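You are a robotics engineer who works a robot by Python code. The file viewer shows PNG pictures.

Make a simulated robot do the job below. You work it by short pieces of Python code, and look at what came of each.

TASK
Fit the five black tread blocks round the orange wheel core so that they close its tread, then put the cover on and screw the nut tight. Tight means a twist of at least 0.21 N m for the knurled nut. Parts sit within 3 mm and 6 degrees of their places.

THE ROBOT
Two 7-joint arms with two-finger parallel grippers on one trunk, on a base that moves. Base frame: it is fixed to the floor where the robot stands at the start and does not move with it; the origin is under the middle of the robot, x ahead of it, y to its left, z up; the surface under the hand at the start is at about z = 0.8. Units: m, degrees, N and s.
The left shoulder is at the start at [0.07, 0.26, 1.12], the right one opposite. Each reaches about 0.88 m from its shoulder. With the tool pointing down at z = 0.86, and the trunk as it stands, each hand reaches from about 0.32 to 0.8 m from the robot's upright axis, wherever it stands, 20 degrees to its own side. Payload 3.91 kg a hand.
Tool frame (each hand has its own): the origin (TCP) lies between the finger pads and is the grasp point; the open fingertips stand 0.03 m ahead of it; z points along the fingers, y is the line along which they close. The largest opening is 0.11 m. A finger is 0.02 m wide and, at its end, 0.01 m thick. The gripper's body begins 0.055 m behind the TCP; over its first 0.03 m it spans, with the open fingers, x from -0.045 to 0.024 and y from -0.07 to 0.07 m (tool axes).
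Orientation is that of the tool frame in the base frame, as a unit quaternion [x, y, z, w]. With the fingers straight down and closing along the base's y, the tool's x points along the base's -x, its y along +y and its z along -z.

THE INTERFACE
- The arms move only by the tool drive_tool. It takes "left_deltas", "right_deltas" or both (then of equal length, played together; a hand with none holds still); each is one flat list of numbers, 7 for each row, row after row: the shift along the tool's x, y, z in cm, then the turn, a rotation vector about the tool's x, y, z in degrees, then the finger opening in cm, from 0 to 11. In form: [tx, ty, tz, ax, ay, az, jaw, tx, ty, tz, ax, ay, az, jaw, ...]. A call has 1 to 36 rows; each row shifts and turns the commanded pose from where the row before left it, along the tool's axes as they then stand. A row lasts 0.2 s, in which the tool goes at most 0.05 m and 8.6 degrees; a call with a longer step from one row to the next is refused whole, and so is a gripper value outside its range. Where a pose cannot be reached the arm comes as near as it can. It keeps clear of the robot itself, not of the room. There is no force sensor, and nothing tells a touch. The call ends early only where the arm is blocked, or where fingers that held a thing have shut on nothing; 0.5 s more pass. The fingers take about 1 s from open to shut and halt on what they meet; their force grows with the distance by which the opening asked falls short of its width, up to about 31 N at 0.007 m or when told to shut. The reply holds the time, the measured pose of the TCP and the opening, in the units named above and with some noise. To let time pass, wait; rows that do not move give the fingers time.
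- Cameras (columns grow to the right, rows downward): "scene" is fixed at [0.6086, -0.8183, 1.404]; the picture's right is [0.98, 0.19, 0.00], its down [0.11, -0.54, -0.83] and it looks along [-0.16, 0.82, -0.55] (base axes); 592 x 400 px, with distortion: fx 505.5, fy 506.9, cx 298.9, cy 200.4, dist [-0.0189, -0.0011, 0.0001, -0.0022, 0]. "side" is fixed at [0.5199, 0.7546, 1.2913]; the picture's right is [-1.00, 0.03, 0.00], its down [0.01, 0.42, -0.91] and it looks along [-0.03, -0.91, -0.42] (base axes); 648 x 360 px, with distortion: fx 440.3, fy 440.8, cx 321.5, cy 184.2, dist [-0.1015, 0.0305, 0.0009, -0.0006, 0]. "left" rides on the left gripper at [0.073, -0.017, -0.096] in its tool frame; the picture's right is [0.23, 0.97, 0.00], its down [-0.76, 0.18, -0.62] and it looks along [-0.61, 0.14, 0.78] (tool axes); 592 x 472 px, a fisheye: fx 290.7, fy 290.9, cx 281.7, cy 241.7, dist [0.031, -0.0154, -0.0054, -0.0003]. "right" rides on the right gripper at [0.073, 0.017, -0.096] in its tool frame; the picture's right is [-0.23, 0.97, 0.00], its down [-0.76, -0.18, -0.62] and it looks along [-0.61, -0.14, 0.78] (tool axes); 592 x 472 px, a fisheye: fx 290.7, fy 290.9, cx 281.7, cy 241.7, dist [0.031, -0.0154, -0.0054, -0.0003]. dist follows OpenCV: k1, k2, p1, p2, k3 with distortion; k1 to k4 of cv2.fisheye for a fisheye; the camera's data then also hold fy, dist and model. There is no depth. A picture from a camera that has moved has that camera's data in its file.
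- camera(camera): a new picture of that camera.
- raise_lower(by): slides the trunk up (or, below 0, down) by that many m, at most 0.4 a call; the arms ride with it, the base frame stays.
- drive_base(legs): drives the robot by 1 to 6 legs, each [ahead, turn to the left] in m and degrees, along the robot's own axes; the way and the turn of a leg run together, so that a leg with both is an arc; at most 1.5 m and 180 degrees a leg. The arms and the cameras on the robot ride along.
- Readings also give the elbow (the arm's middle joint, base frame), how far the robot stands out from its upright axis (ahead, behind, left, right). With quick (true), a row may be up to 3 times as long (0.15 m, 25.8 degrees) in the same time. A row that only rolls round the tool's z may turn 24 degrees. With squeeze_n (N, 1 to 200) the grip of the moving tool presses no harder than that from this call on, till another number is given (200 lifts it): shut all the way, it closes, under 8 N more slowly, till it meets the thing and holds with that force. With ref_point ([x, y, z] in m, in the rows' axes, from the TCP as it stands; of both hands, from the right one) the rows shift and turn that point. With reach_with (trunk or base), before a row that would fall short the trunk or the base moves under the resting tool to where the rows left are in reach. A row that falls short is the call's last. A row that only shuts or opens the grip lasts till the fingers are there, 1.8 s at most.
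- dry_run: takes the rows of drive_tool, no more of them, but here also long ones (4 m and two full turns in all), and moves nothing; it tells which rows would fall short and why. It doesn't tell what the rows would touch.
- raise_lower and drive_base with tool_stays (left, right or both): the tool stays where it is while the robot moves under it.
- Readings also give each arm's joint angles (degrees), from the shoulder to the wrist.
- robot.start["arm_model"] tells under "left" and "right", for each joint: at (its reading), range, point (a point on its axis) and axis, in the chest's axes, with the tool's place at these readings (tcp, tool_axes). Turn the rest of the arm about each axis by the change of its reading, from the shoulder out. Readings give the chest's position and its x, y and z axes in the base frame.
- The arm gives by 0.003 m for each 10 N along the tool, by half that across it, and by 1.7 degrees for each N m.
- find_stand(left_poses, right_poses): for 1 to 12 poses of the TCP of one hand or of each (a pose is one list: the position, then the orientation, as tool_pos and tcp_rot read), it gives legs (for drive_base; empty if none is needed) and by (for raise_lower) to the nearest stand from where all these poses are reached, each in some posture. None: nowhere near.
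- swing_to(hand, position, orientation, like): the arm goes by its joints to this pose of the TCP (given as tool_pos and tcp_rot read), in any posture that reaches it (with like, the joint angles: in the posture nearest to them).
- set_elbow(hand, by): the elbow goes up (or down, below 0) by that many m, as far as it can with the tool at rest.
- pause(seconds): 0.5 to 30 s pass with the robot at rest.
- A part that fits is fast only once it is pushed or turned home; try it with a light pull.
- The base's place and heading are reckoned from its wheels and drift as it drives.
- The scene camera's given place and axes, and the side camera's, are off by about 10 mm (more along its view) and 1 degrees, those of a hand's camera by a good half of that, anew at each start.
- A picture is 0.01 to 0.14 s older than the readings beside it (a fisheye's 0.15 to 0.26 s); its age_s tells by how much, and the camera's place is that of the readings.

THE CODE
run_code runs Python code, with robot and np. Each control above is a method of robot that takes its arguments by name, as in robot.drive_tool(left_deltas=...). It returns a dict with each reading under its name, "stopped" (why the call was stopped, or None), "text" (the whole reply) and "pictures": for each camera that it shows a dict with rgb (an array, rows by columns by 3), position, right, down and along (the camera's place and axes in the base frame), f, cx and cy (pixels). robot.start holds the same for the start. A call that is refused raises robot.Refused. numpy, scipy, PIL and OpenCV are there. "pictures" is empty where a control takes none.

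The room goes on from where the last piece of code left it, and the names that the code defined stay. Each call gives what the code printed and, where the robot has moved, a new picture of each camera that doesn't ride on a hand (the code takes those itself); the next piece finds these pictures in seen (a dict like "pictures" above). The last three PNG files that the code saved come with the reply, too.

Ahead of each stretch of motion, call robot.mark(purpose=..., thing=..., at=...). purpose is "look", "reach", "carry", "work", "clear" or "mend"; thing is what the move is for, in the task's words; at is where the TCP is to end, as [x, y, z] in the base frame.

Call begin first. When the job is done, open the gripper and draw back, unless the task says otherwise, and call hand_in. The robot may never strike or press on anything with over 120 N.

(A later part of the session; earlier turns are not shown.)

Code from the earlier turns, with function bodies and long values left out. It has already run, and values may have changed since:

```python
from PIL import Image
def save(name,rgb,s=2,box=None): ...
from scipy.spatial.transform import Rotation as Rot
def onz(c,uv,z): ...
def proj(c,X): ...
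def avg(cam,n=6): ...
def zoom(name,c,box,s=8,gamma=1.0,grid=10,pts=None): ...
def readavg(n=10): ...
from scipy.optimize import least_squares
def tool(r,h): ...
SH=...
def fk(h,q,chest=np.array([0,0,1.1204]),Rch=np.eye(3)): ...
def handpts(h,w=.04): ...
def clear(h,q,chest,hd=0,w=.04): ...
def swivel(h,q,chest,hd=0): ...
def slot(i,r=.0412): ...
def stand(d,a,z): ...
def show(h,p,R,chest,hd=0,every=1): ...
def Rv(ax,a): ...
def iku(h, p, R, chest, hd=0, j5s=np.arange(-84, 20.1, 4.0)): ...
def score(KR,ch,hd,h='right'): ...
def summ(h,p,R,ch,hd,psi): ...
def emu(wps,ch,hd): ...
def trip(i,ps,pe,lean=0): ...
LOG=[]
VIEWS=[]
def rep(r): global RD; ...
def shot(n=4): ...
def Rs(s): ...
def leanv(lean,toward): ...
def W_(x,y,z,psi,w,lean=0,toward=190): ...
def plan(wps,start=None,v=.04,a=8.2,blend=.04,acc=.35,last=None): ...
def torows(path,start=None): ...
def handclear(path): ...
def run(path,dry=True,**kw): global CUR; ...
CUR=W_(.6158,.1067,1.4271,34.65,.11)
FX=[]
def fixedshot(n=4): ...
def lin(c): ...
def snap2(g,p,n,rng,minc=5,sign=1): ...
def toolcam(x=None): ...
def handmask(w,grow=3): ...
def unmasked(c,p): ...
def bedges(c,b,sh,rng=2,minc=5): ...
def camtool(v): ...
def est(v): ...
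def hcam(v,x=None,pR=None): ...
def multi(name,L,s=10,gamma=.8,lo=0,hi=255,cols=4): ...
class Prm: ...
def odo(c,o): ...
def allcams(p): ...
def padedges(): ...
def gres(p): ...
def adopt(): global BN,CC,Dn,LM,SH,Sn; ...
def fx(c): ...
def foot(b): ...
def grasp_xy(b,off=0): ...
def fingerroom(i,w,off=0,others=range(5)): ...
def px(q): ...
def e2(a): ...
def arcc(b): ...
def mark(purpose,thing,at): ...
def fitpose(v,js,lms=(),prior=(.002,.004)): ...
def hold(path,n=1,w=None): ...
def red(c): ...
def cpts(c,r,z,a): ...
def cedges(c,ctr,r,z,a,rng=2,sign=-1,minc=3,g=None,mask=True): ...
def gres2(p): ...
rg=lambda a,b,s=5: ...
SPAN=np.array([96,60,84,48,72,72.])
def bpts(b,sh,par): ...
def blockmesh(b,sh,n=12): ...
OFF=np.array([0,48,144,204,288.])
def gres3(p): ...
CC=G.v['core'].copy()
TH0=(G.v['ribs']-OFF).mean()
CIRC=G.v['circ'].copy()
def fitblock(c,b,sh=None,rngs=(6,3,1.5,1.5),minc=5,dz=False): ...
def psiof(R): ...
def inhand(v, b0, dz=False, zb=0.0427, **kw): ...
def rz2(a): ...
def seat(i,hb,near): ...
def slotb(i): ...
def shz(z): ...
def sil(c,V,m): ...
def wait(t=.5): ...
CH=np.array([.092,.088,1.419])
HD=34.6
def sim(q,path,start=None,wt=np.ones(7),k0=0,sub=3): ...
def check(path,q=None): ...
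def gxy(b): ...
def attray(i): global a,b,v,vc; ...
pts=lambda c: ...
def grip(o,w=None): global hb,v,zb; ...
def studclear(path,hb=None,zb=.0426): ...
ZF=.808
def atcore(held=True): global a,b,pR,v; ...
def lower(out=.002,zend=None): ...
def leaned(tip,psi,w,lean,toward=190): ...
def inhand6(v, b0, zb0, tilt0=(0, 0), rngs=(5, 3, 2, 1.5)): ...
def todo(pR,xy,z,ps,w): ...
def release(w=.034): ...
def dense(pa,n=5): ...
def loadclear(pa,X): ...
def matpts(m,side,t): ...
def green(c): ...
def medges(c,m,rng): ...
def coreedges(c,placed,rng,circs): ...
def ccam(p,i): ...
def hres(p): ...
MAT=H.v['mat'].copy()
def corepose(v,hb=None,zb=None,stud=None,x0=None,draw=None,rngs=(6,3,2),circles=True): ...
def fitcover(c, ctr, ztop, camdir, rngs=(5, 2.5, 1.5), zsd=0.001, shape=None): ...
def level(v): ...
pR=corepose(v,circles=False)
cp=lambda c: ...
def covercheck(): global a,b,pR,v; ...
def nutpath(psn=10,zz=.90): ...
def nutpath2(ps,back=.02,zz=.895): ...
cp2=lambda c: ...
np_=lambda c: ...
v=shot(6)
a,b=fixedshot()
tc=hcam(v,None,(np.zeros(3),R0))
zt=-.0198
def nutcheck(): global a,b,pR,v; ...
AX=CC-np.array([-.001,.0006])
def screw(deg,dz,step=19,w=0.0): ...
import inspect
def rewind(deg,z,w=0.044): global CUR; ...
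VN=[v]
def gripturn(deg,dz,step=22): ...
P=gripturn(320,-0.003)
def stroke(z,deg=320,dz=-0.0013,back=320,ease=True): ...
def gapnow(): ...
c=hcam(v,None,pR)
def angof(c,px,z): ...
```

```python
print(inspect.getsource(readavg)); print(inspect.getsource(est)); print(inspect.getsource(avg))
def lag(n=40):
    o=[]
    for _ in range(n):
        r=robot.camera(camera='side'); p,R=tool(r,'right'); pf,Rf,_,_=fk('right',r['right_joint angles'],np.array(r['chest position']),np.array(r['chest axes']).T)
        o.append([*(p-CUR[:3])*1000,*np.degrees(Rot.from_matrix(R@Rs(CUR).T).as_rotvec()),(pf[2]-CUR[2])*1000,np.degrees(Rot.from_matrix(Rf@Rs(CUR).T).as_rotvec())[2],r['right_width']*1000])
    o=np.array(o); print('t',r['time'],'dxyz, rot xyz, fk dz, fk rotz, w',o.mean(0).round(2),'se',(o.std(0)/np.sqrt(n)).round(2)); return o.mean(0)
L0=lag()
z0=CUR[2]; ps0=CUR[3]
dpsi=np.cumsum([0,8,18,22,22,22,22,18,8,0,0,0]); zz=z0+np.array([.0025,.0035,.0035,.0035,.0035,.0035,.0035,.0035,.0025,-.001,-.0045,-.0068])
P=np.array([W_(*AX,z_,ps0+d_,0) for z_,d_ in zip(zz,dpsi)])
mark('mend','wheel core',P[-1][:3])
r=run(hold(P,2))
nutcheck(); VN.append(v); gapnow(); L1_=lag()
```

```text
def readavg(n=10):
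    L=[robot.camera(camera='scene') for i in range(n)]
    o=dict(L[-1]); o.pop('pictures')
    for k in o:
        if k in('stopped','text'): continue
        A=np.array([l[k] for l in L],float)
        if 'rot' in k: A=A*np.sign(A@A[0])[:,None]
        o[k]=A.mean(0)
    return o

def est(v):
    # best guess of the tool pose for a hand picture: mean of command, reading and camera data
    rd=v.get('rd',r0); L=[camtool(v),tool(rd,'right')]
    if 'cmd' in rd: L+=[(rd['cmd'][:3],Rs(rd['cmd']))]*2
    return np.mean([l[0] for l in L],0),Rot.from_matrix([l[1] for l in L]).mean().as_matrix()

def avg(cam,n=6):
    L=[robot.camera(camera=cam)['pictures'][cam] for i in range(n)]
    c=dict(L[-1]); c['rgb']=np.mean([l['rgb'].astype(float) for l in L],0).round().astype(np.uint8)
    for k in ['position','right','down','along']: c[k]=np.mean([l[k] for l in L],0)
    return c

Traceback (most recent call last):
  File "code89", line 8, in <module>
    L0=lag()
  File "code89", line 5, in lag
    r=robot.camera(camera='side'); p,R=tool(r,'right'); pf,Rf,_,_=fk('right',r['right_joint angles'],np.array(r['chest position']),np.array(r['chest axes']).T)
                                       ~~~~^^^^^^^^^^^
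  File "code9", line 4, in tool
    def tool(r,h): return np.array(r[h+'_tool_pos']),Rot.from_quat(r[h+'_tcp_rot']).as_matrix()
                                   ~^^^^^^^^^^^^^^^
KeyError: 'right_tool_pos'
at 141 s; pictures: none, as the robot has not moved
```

```python
r=robot.camera(camera='right'); print({k:v_ for k,v_ in r.items() if k!='pictures'})
for i in range(6):
    c=robot.camera(camera='right')['pictures']['right']; c['name']='right'; p,R=camtool(c); print(c['position'],c['right'],(p-CUR[:3])*1000,np.degrees(Rot.from_matrix(R@Rs(CUR).T).as_rotvec()))
print(len(LOG),type(LOG[-1]))
```

```text
{'stopped': None, 'text': 'taken', 'taken': ''}
[ 0.3256 -0.1505  0.9801] [ 0.7452  0.6668 -0.0036] [-0.0748  2.0841  0.2111] [0.0716 0.3676 0.0905]
[ 0.3256 -0.1505  0.9801] [ 0.7452  0.6668 -0.0036] [-0.0748  2.0841  0.2111] [0.0716 0.3676 0.0905]
[ 0.3256 -0.1505  0.9801] [ 0.7452  0.6668 -0.0036] [-0.0748  2.0841  0.2111] [0.0716 0.3676 0.0905]
[ 0.3256 -0.1505  0.9801] [ 0.7452  0.6668 -0.0036] [-0.0748  2.0841  0.2111] [0.0716 0.3676 0.0905]
[ 0.3256 -0.1505  0.9801] [ 0.7452  0.6668 -0.0036] [-0.0748  2.0841  0.2111] [0.0716 0.3676 0.0905]
[ 0.3256 -0.1505  0.9801] [ 0.7452  0.6668 -0.0036] [-0.0748  2.0841  0.2111] [0.0716 0.3676 0.0905]
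54 <class 'dict'>
at 141 s; pictures: none, as the robot has not moved
```

```python
def truepose(v,rngs=(6,3,2,2)):
    p0,R=est(v); x=np.zeros(6); f=lambda x:(p0+x[:3]*.001,Rot.from_rotvec(x[3:]*.002).as_matrix()@R); red(v); green(v)
    for rng in rngs:
        c=hcam(v,None,f(x)); sd,t,q,n=medges(c,MAT,rng)
        def rr(x):
            c=hcam(v,None,f(x)); o=((proj(c,matpts(MAT,sd,t))-q)*n).sum(1)/.2/max(1,rng-1); o=np.sign(o)*np.sqrt(4*np.log1p(o*o/4))
            return np.r_[o,x[:3]/3,x[3:5]/1.5,x[5]/10]
        s=least_squares(rr,x); x=s.x
    p,R=f(x); cm=v['rd']['cmd']; sg=np.sqrt(np.diag(np.linalg.inv(s.jac.T@s.jac)))
    e=lambda R:np.degrees(Rot.from_matrix(R@Rs(cm).T).as_rotvec())
    print('cmd psi %.1f'%cm[3],'d mm',((p-cm[:3])*1000).round(2),'rot',e(R).round(2),'+-%.2f'%np.degrees(sg[5]*.002),'n',len(sd),'| readings yaw',e(tool(v['rd'],'right')[1])[2].round(2),e(camtool(v)[1])[2].round(2))
    return p,R
for vv in VIEWS[-9:]: truepose(vv)
```

```text
cmd psi 275.0 d mm [-0.9   0.66  1.09] rot [-0.12  0.1   0.01] +-0.03 n 59 | readings yaw -0.03 0.11
cmd psi 275.0 d mm [-0.9   0.35  3.26] rot [-0.24  0.04 -0.01] +-0.03 n 57 | readings yaw -0.04 -0.05
cmd psi 125.0 d mm [-1.68  1.58  3.51] rot [0.04 0.01 0.79] +-0.03 n 52 | readings yaw -0.27 -0.21
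cmd psi -35.0 d mm [-0.65  0.48  3.06] rot [ 0.   -0.08  0.61] +-0.03 n 60 | readings yaw -0.04 0.1
cmd psi 285.0 d mm [-2.03  0.68 -0.  ] rot [-0.03  0.05 -2.99] +-0.04 n 49 | readings yaw -0.03 0.1
cmd psi -35.0 d mm [-1.51  0.91  2.16] rot [ 0.02  0.11 -0.28] +-0.03 n 59 | readings yaw -0.51 -0.31
cmd psi -35.0 d mm [-1.36  0.99 -0.01] rot [-0.13  0.12 -0.19] +-0.03 n 59 | readings yaw -0.26 -0.21
cmd psi -35.0 d mm [-1.42  0.78  0.24] rot [ 0.34 -0.1   0.29] +-0.03 n 59 | readings yaw -0.37 -0.25
cmd psi -35.0 d mm [-0.86  1.2  -0.41] rot [0.18 0.11 0.06] +-0.03 n 59 | readings yaw -0.15 0.09
at 141 s; pictures: none, as the robot has not moved
```

```python
z0=CUR[2]; ps0=CUR[3]
dpsi=np.cumsum([0,8,18,22,22,22,22,18,8,0,0,0]); zz=z0+np.array([.0025,.0035,.0035,.0035,.0035,.0035,.0035,.0035,.0025,-.001,-.0045,-.0068])
P=np.array([W_(*AX,z_,ps0+d_,0) for z_,d_ in zip(zz,dpsi)])
mark('mend','wheel core',P[-1][:3])
r=run(hold(P,2))
nutcheck(); VN.append(v); gapnow(); truepose(v)
```

```text
rows 14 hand clear [0.0923 0.4131]
t 144.2 stopped None p [ 0.3743 -0.2071  0.8841] psi 104.8 z [ 0.0019 -0.004  -1.    ] w 0.0298 
  q [  18.8   74.9 -114.4  125.5    7.5  -49.8   20.3] sw -7 clear 0.082 0.296 chest [0.0905 0.0893 1.4201] base [0.0921, 0.0883, 34.6]
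  err mm [-0.8775  1.0956  7.4   ] deg [-0.2305 -0.1121 -0.1913]
shift mm [-0.319   0.9643  2.8897] deg [ 0.003   0.0066 -0.0723] n 50 [] res 0.11 tcp [ 0.3742 -0.2065  0.8834] psi -255.15 minus cmd [-0.9297  1.7059  6.6657]
nut axis from stud [0.0703 1.1059]
[159 155 153 150 145 137 128 128 131 133 135 136 142 153 156 127  98  89  84  74  63  57  55  55  54  54  54  53  53  52  48  39  28  21  18  18]
cmd psi 105.0 d mm [-0.95  1.65  6.76] rot [-0.06 -0.11 -0.18] +-0.03 n 50 | readings yaw -0.19 -0.06
at 144 s; pictures: scene, side, a.png, b.png
```

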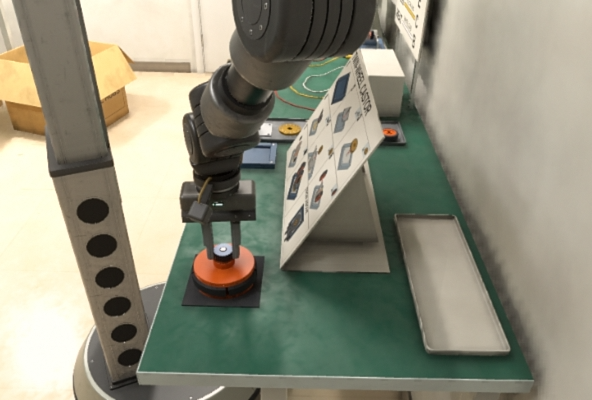

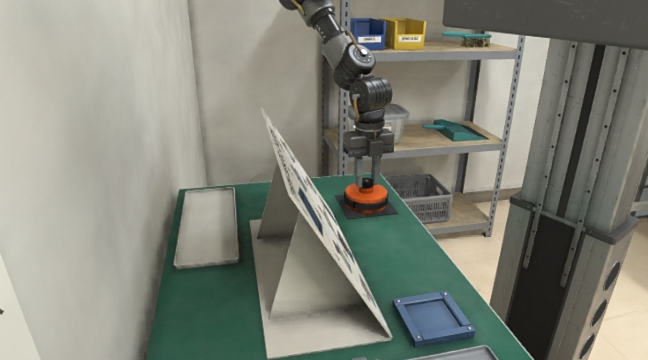

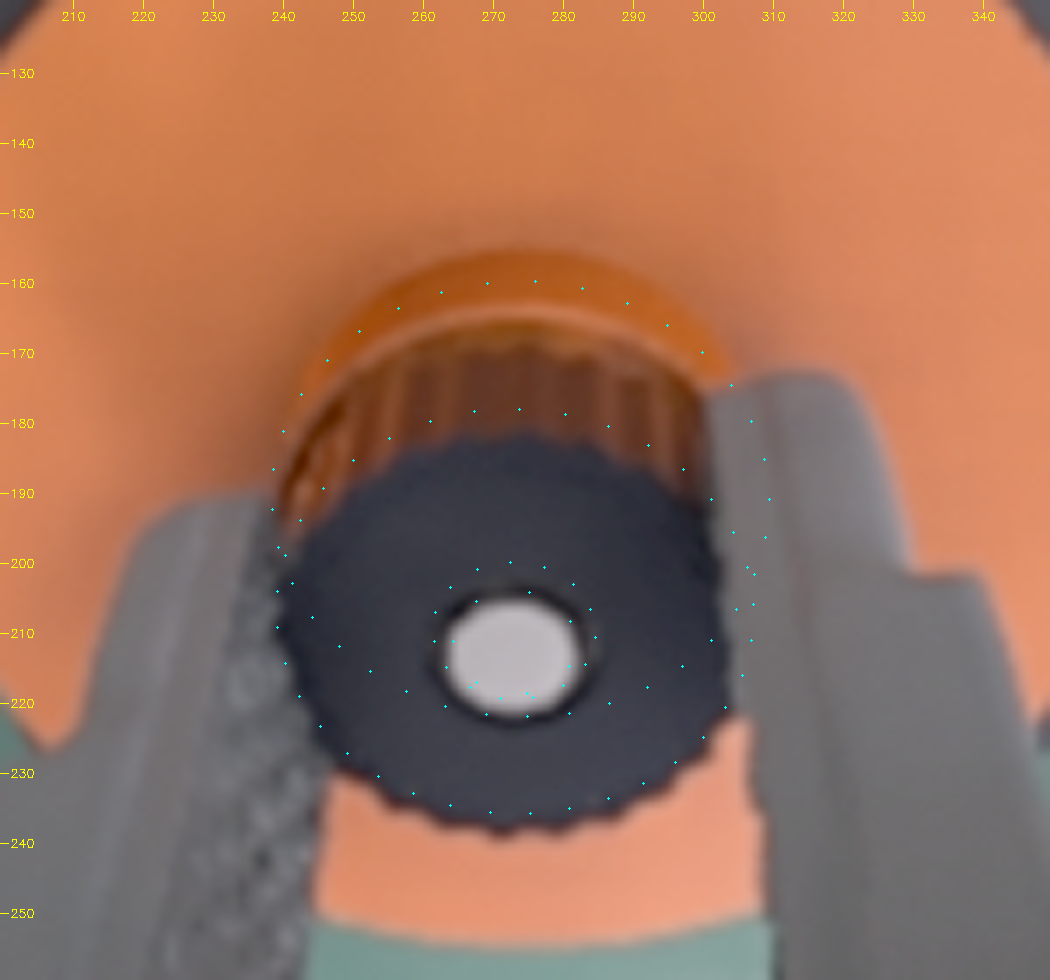

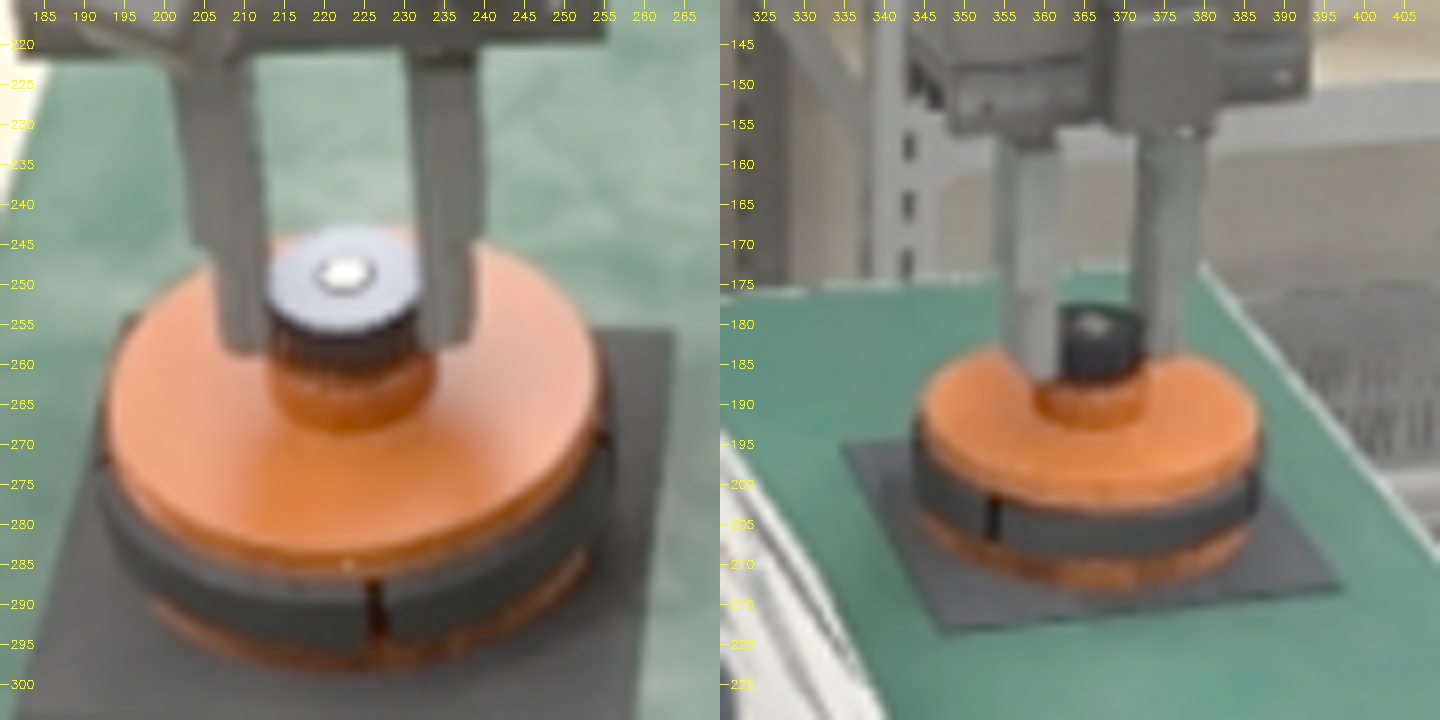

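```python
def knurl(v):
    im=v['rgb'][...,0].astype(float); us=np.arange(252,297); ys=[]
    for u in us:
        colv=im[226:246,u]; hi=im[243:246,u].mean(); lo=im[224:228,u].mean()
        ys.append(246-np.clip((colv-lo)/(hi-lo),-.2,1.2).sum()-.5)
    X=onz(tc,np.c_[us,ys],zt-.001)[:,:2]
    s=least_squares(lambda x:np.linalg.norm(X-x,axis=1)-.015,[0,0]); d=X-s.x; an=np.arctan2(d[:,1],d[:,0]); an=np.unwrap(an)
    A=np.c_[np.cos(24*an),np.sin(24*an),np.ones(len(an)),an-an.mean(),(an-an.mean())**2]; k=np.linalg.lstsq(A,s.fun,rcond=None)[0]
    ph=np.degrees(np.arctan2(k[1],k[0]))/24; print('knurl phase %.1f amp %.2f mm centre'%(ph%15,np.hypot(*k[:2])*1000),(s.x*1000).round(2)); return ph
def wheelang():
    im=a['rgb'].astype(float).mean(2)[288:294].mean(0); i=200+im[200:248].argmin(); w_=np.maximum(0,np.median(im[i-5:i+6])-im[i-2:i+3]); u=(w_*np.arange(i-2,i+3)).sum()/w_.sum()
    print('scene gap px %.2f'%u,'angle',angof(fx(a),[[u,291]],.82)[0].round(1))
for vv in VN: knurl(vv)
wheelang()
def tighten(deg,dz=0.,step=8):
    P=screw(deg,dz,step); mark('work','knurled nut',[*AX,.883]); r=run(hold(P,2))
    nutcheck(); VN.append(v); truepose(v); knurl(v); wheelang()
tighten(22)
```

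```text
knurl phase 3.9 amp 0.17 mm centre [2.71 0.15]
knurl phase 2.6 amp 0.20 mm centre [ 2.81 -0.6 ]
knurl phase 12.4 amp 0.20 mm centre [ 2.95 -0.61]
knurl phase 7.6 amp 0.20 mm centre [ 2.75 -0.73]
knurl phase 0.8 amp 0.14 mm centre [ 3.71 -0.91]
knurl phase 12.6 amp 0.19 mm centre [ 3.18 -0.91]
scene gap px 226.53 angle [291.3]
rows 6 hand clear [0.0924 0.4134]
t 145.5 stopped None p [ 0.3751 -0.2066  0.8823] psi 83.7 z [ 0.0013 -0.0015 -1.    ] w 0.0306 
  q [  17.3   74.9 -112.3  125.3    6.6  -49.7   41.6] sw -7 clear 0.084 0.298 chest [0.0906 0.0891 1.4199] base [0.0921, 0.0883, 34.6]
  err mm [-0.0775  1.5956  5.6   ] deg [-0.0858 -0.0759  0.6921]
shift mm [-0.6653  1.1552  2.4347] deg [ 0.0029 -0.0398  0.5538] n 59 [] res 0.26 tcp [ 0.3742 -0.2062  0.8819] psi 83.89 minus cmd [-0.9301  2.0177  5.179 ]
nut axis from stud [0.0699 1.4177]
cmd psi 83.0 d mm [-0.9   1.93  5.23] rot [ 0.02 -0.01  1.19] +-0.03 n 59 | readings yaw 0.69 0.73
knurl phase 2.6 amp 0.16 mm centre [ 3.91 -1.22]
scene gap px 226.48 angle [291.2]
at 146 s; pictures: scene, side, a.png, b.png
```

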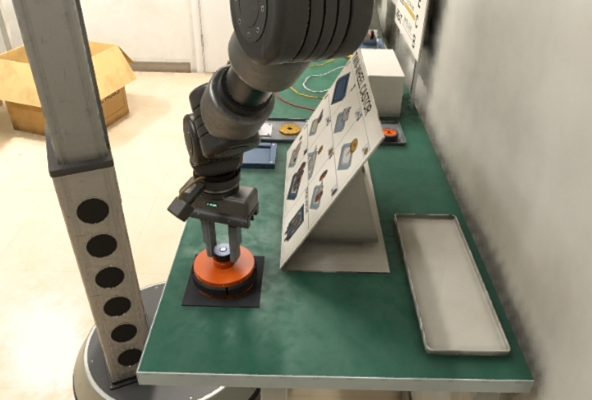

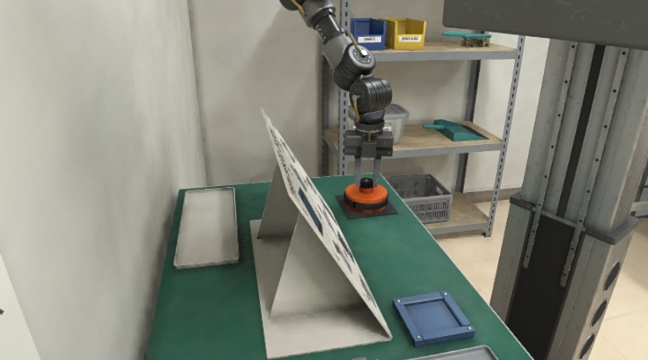

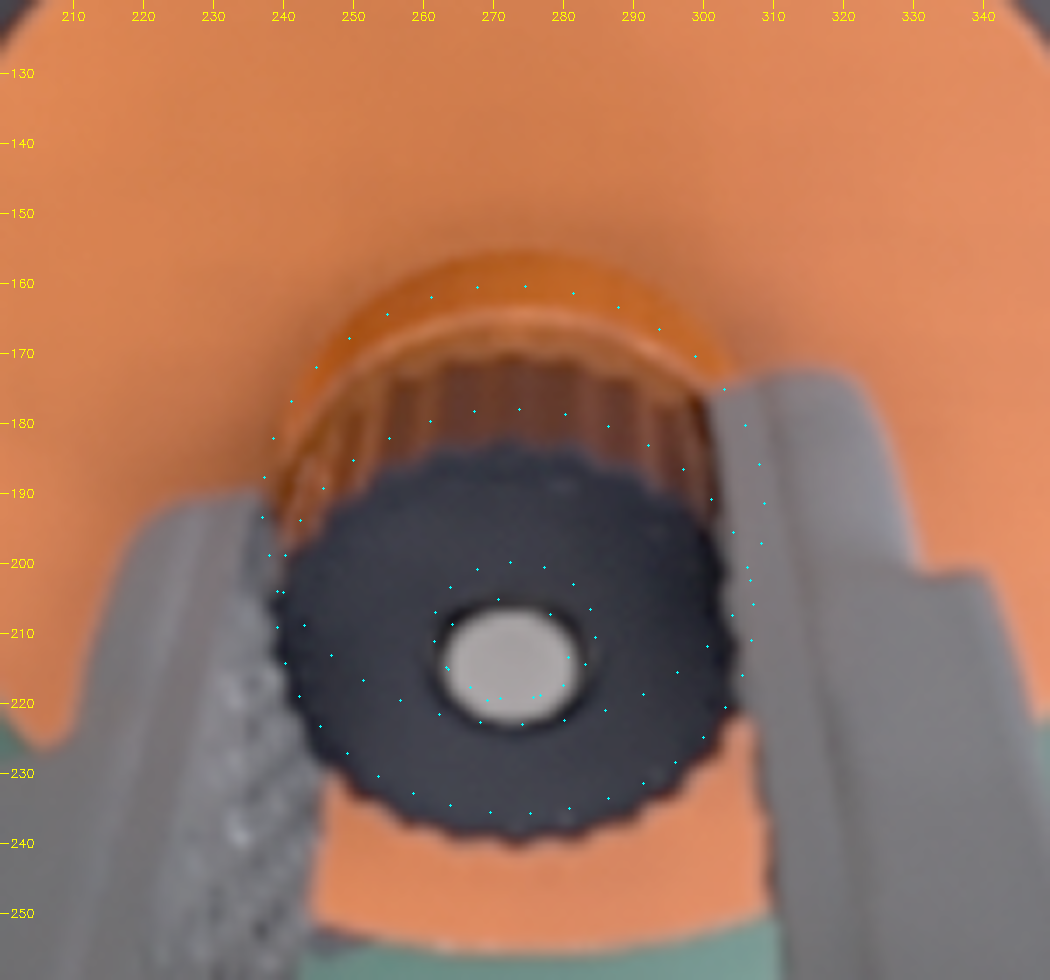

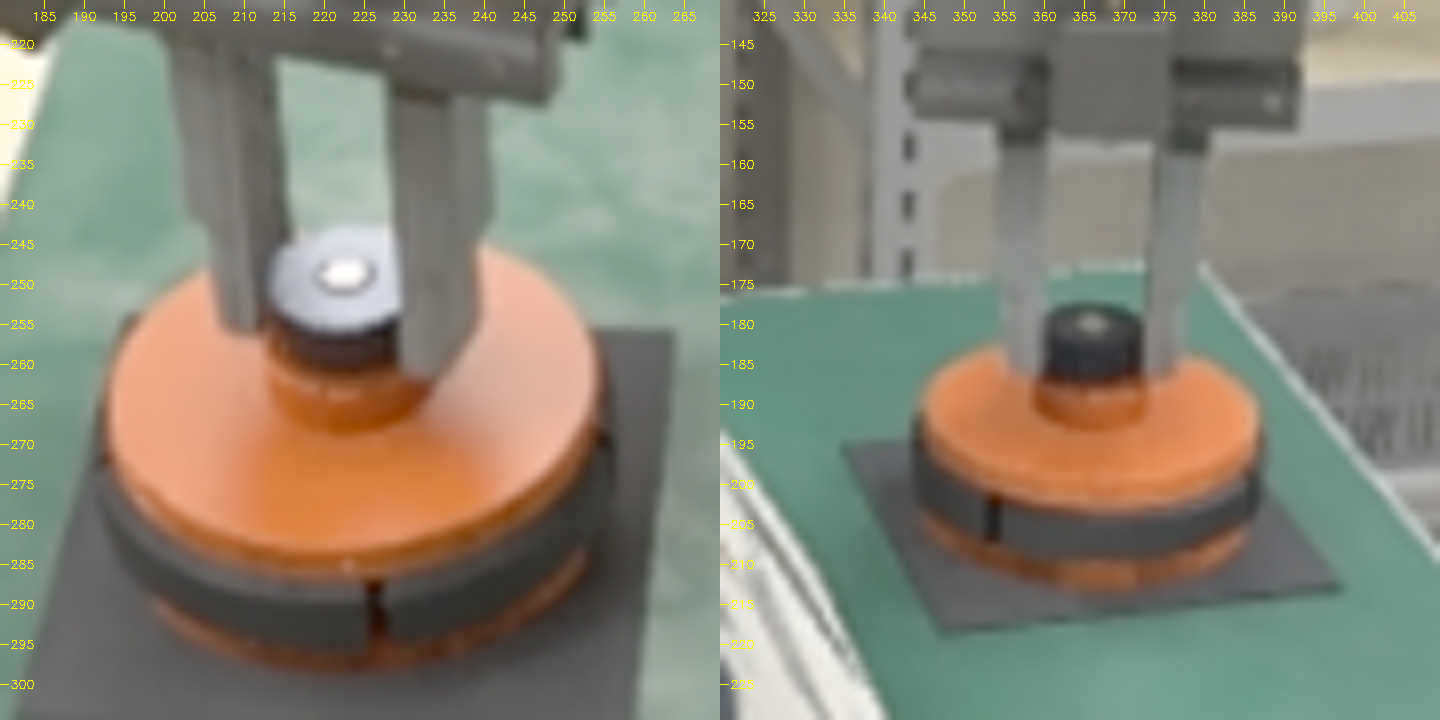

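```python
p0=CUR.copy(); p0[2]=0.8822
p1=p0.copy(); p1[6]=.048
for tgt in ([.44,-.29,.96],[.40,-.31,.97],[.37,-.33,.98],[.35,-.34,.98]):
    P=np.vstack([p0,p1,plan([W_(*AX,.925,CUR[3],.06),W_(*tgt,CUR[3],.08)],start=p1,v=.03,blend=.02)])
    print(tgt,len(P),handclear(P)); check(P); print(robot.dry_run(right_deltas=torows(P))['text'])
```

```text
[0.44, -0.29, 0.96] 9 [0.0795 0.3639]
predicted: rows 9 min clear [0.0795 0.2982] at [1 0] end q [  25.   97. -111.  127.   -5.  -31.   42.] sw [-7, -6, 1]
every row is in reach
[0.4, -0.31, 0.97] 9 [0.0795 0.4068]
predicted: rows 9 min clear [0.0795 0.2982] at [1 0] end q [  13.   98. -113.  129.   12.  -31.   33.] sw [-7, -6, -8]
every row is in reach
[0.37, -0.33, 0.98] 10 [0.0795 0.4134]
predicted: rows 10 min clear [0.0795 0.2982] at [1 0] end q [   3.   97. -115.  129.   26.  -29.   25.] sw [-7, -6, -15, -21]
every row is in reach
[0.35, -0.34, 0.98] 11 [0.0795 0.4134]
predicted: rows 11 min clear [0.0795 0.2982] at [1 0] end q [  -3.   94. -116.  129.   34.  -29.   21.] sw [-7, -6, -17, -27]
every row is in reach
at 146 s; pictures: scene, side
```

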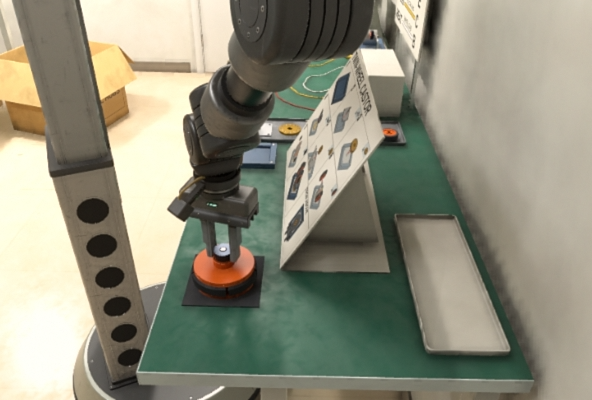

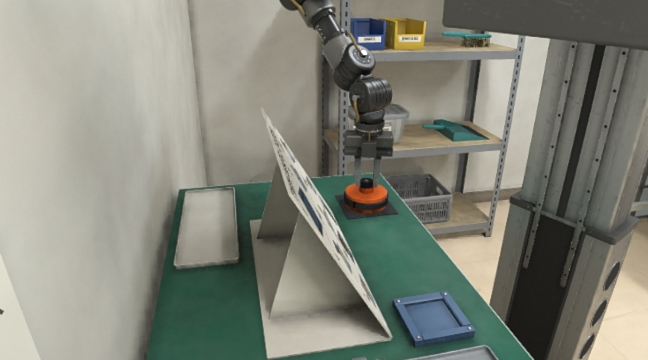

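```python
tgt=[.35,-.33,.98]
P=np.vstack([p0,p1,plan([W_(*AX,.925,CUR[3],.06),W_(*tgt,CUR[3],.08)],start=p1,v=.03,blend=.02)])
check(P)
mark('clear','knurled nut',tgt)
r=run(P)
a,b=fixedshot(6); v=shot(); wheelang()
multi('b.png',[(a,(180,225,270,315),None),(b,(320,150,410,240),None)],8,.6,0,255)
save('a.png',v) if False else Image.fromarray(v['rgb']).resize((1184,944),Image.BICUBIC).save('a.png')
```

```text
predicted: rows 10 min clear [0.0795 0.2982] at [1 0] end q [  -3.   94. -116.  130.   34.  -30.   21.] sw [-7, -6, -19, -27]
rows 10 hand clear [0.0795 0.4134]
t 148.3 stopped None p [ 0.349  -0.3288  0.9793] psi 82.6 z [-0.0028  0.0002 -1.    ] w 0.0783 
  q [   2.8   94.3 -120.7  130.1   32.6  -30.6   21.4] sw -27 clear 0.213 0.329 chest [0.0898 0.089  1.4191] base [0.0921, 0.0883, 34.6]
  err mm [-1.   1.2 -0.7] deg [ 0.0099  0.1618 -0.3644]
scene gap px 226.15 angle [290.6]
at 148 s; pictures: scene, side, b.png, a.png
```

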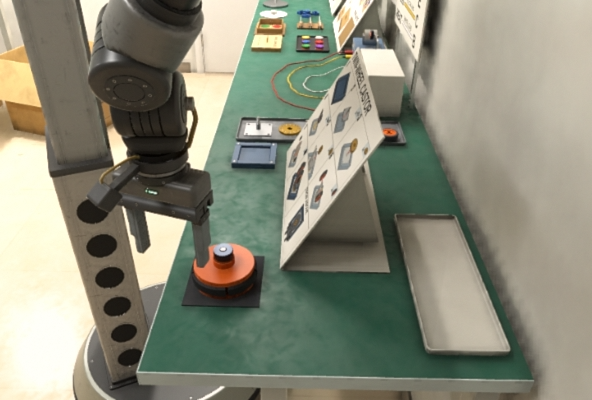

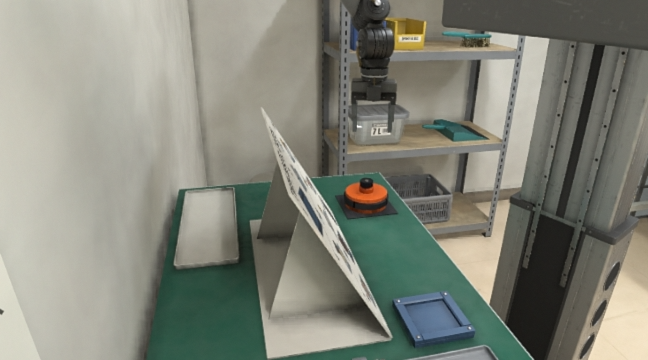

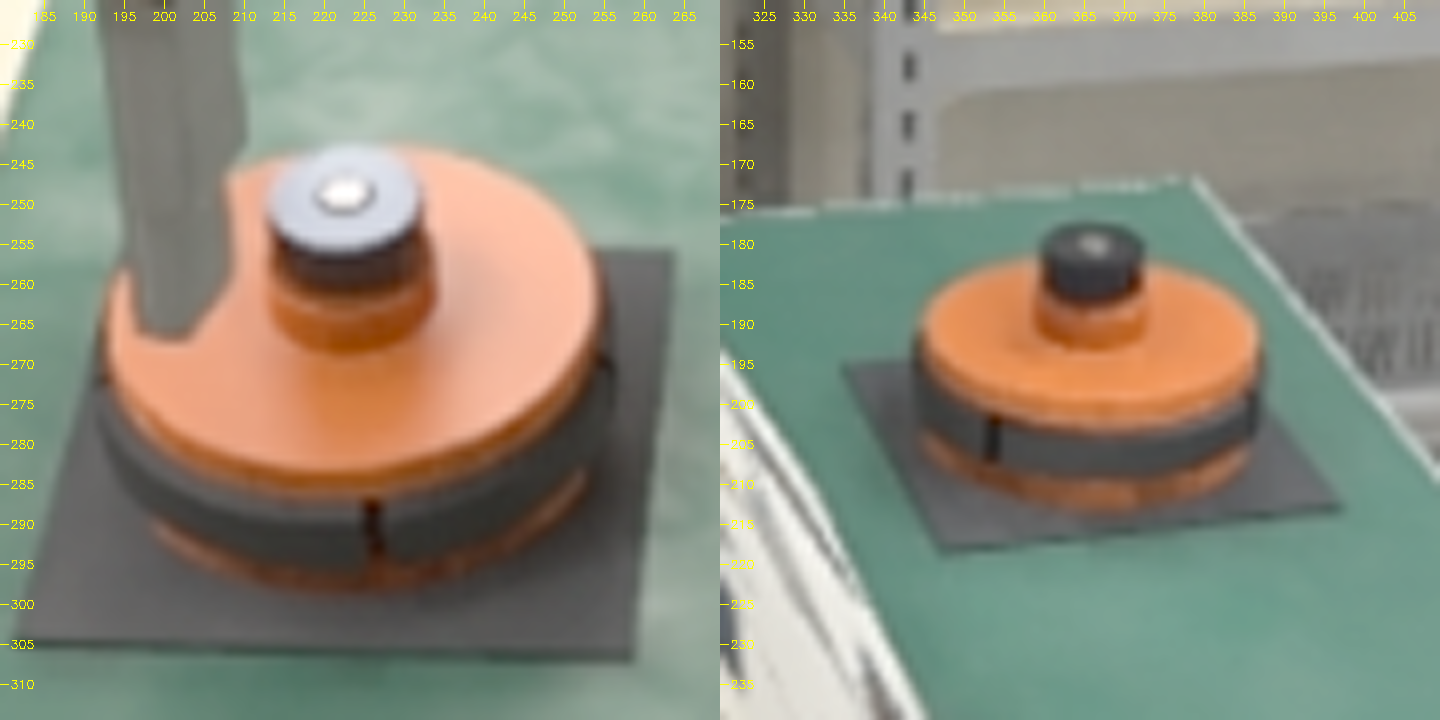

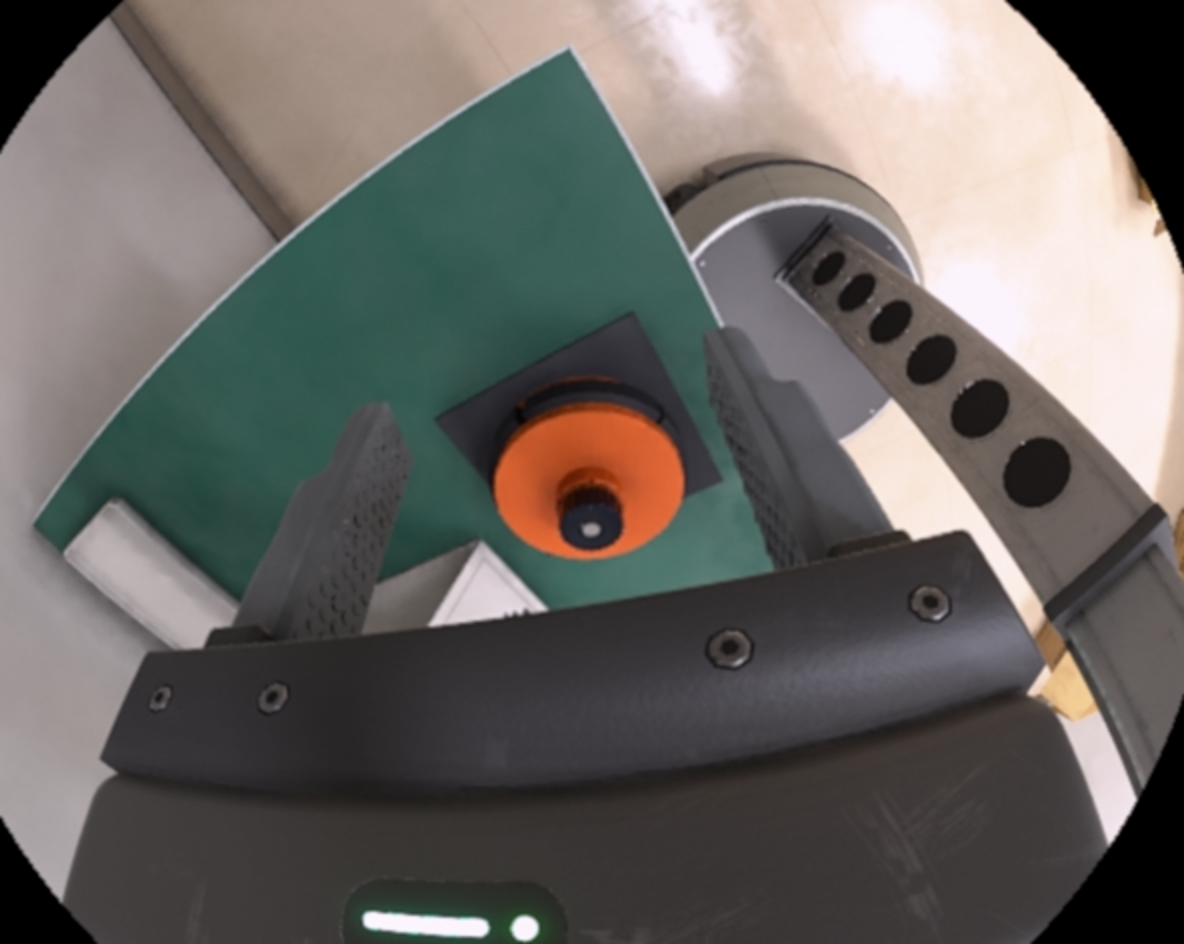

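```python
for i in range(-10,0): print(i,FX[i][0]['rd']['time'])
i0=[i for i in range(len(FX)) if abs(FX[i][0]['rd']['time']-112.0)<.05][0]
a0,b0=FX[i0]
multi('a.png',[(a0,(184,255,264,305),None),(a,(184,255,264,305),None)],10,.6,0,170)
multi('b.png',[(b0,(336,180,396,220),None),(b,(336,180,396,220),None)],13,.6,0,170)
multi('c.png',[(VN[-2],(150,50,410,270),None),(VN[-1],(150,50,410,270),None)],3,.6,0,130)
```

```text
-10 105.7
-9 108.0
-8 112.0
-7 116.4
-6 124.8
-5 133.0
-4 141.3
-3 144.2
-2 145.5
-1 148.3
at 148 s; pictures: a.png, b.png, c.png
```

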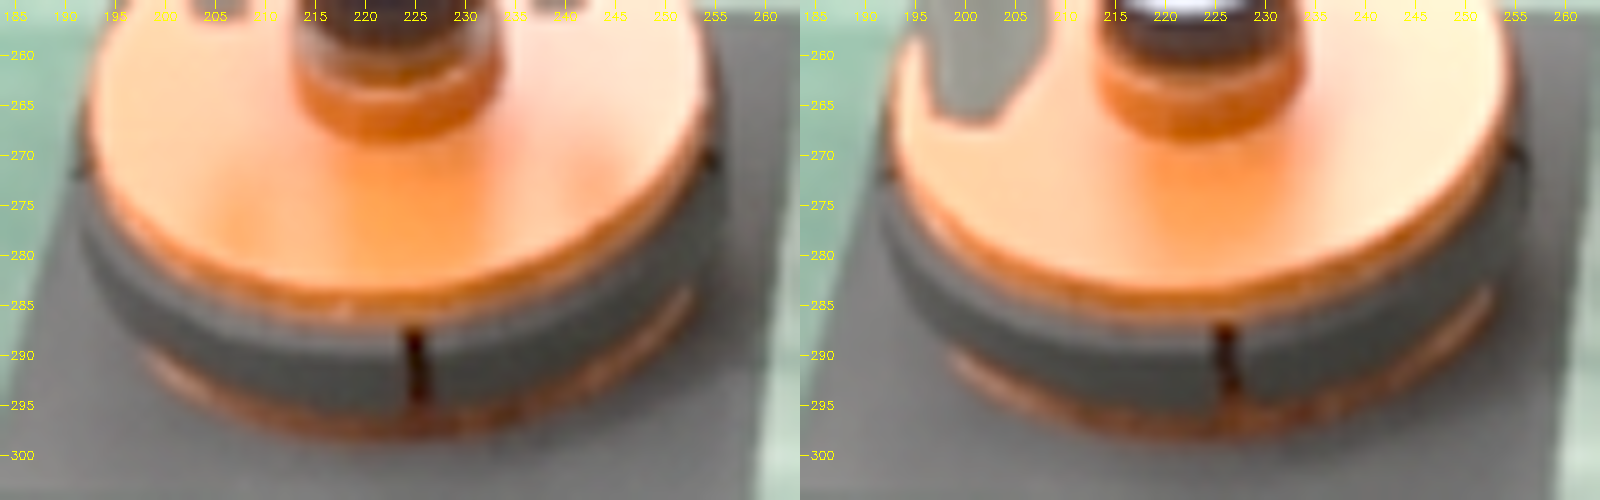

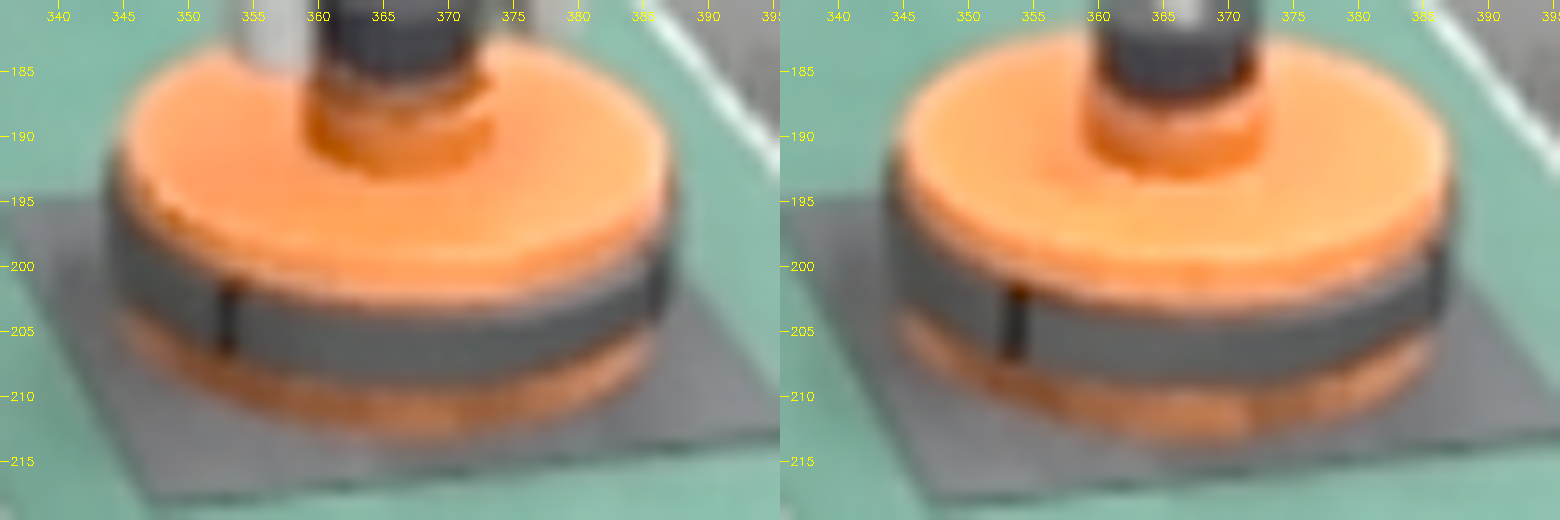

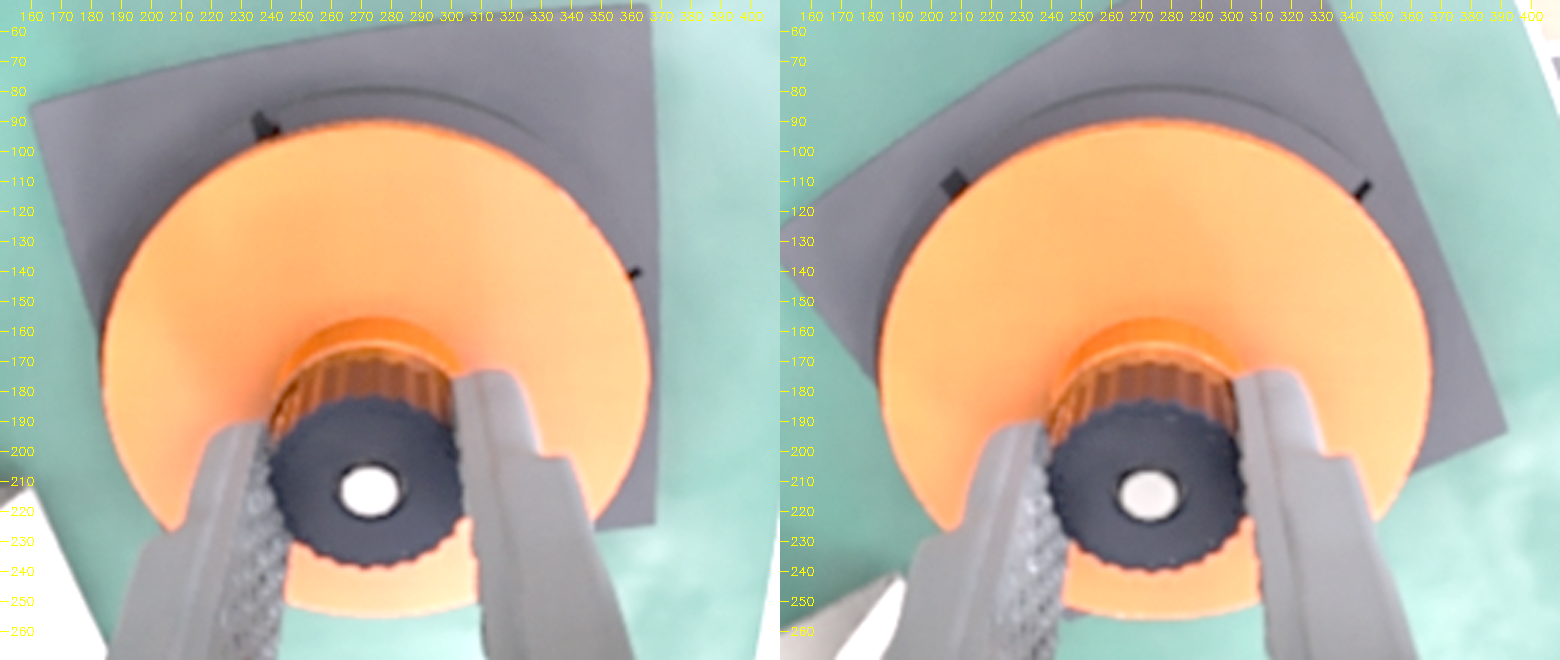

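Request:
hand_in()

```text
Handed in.
```

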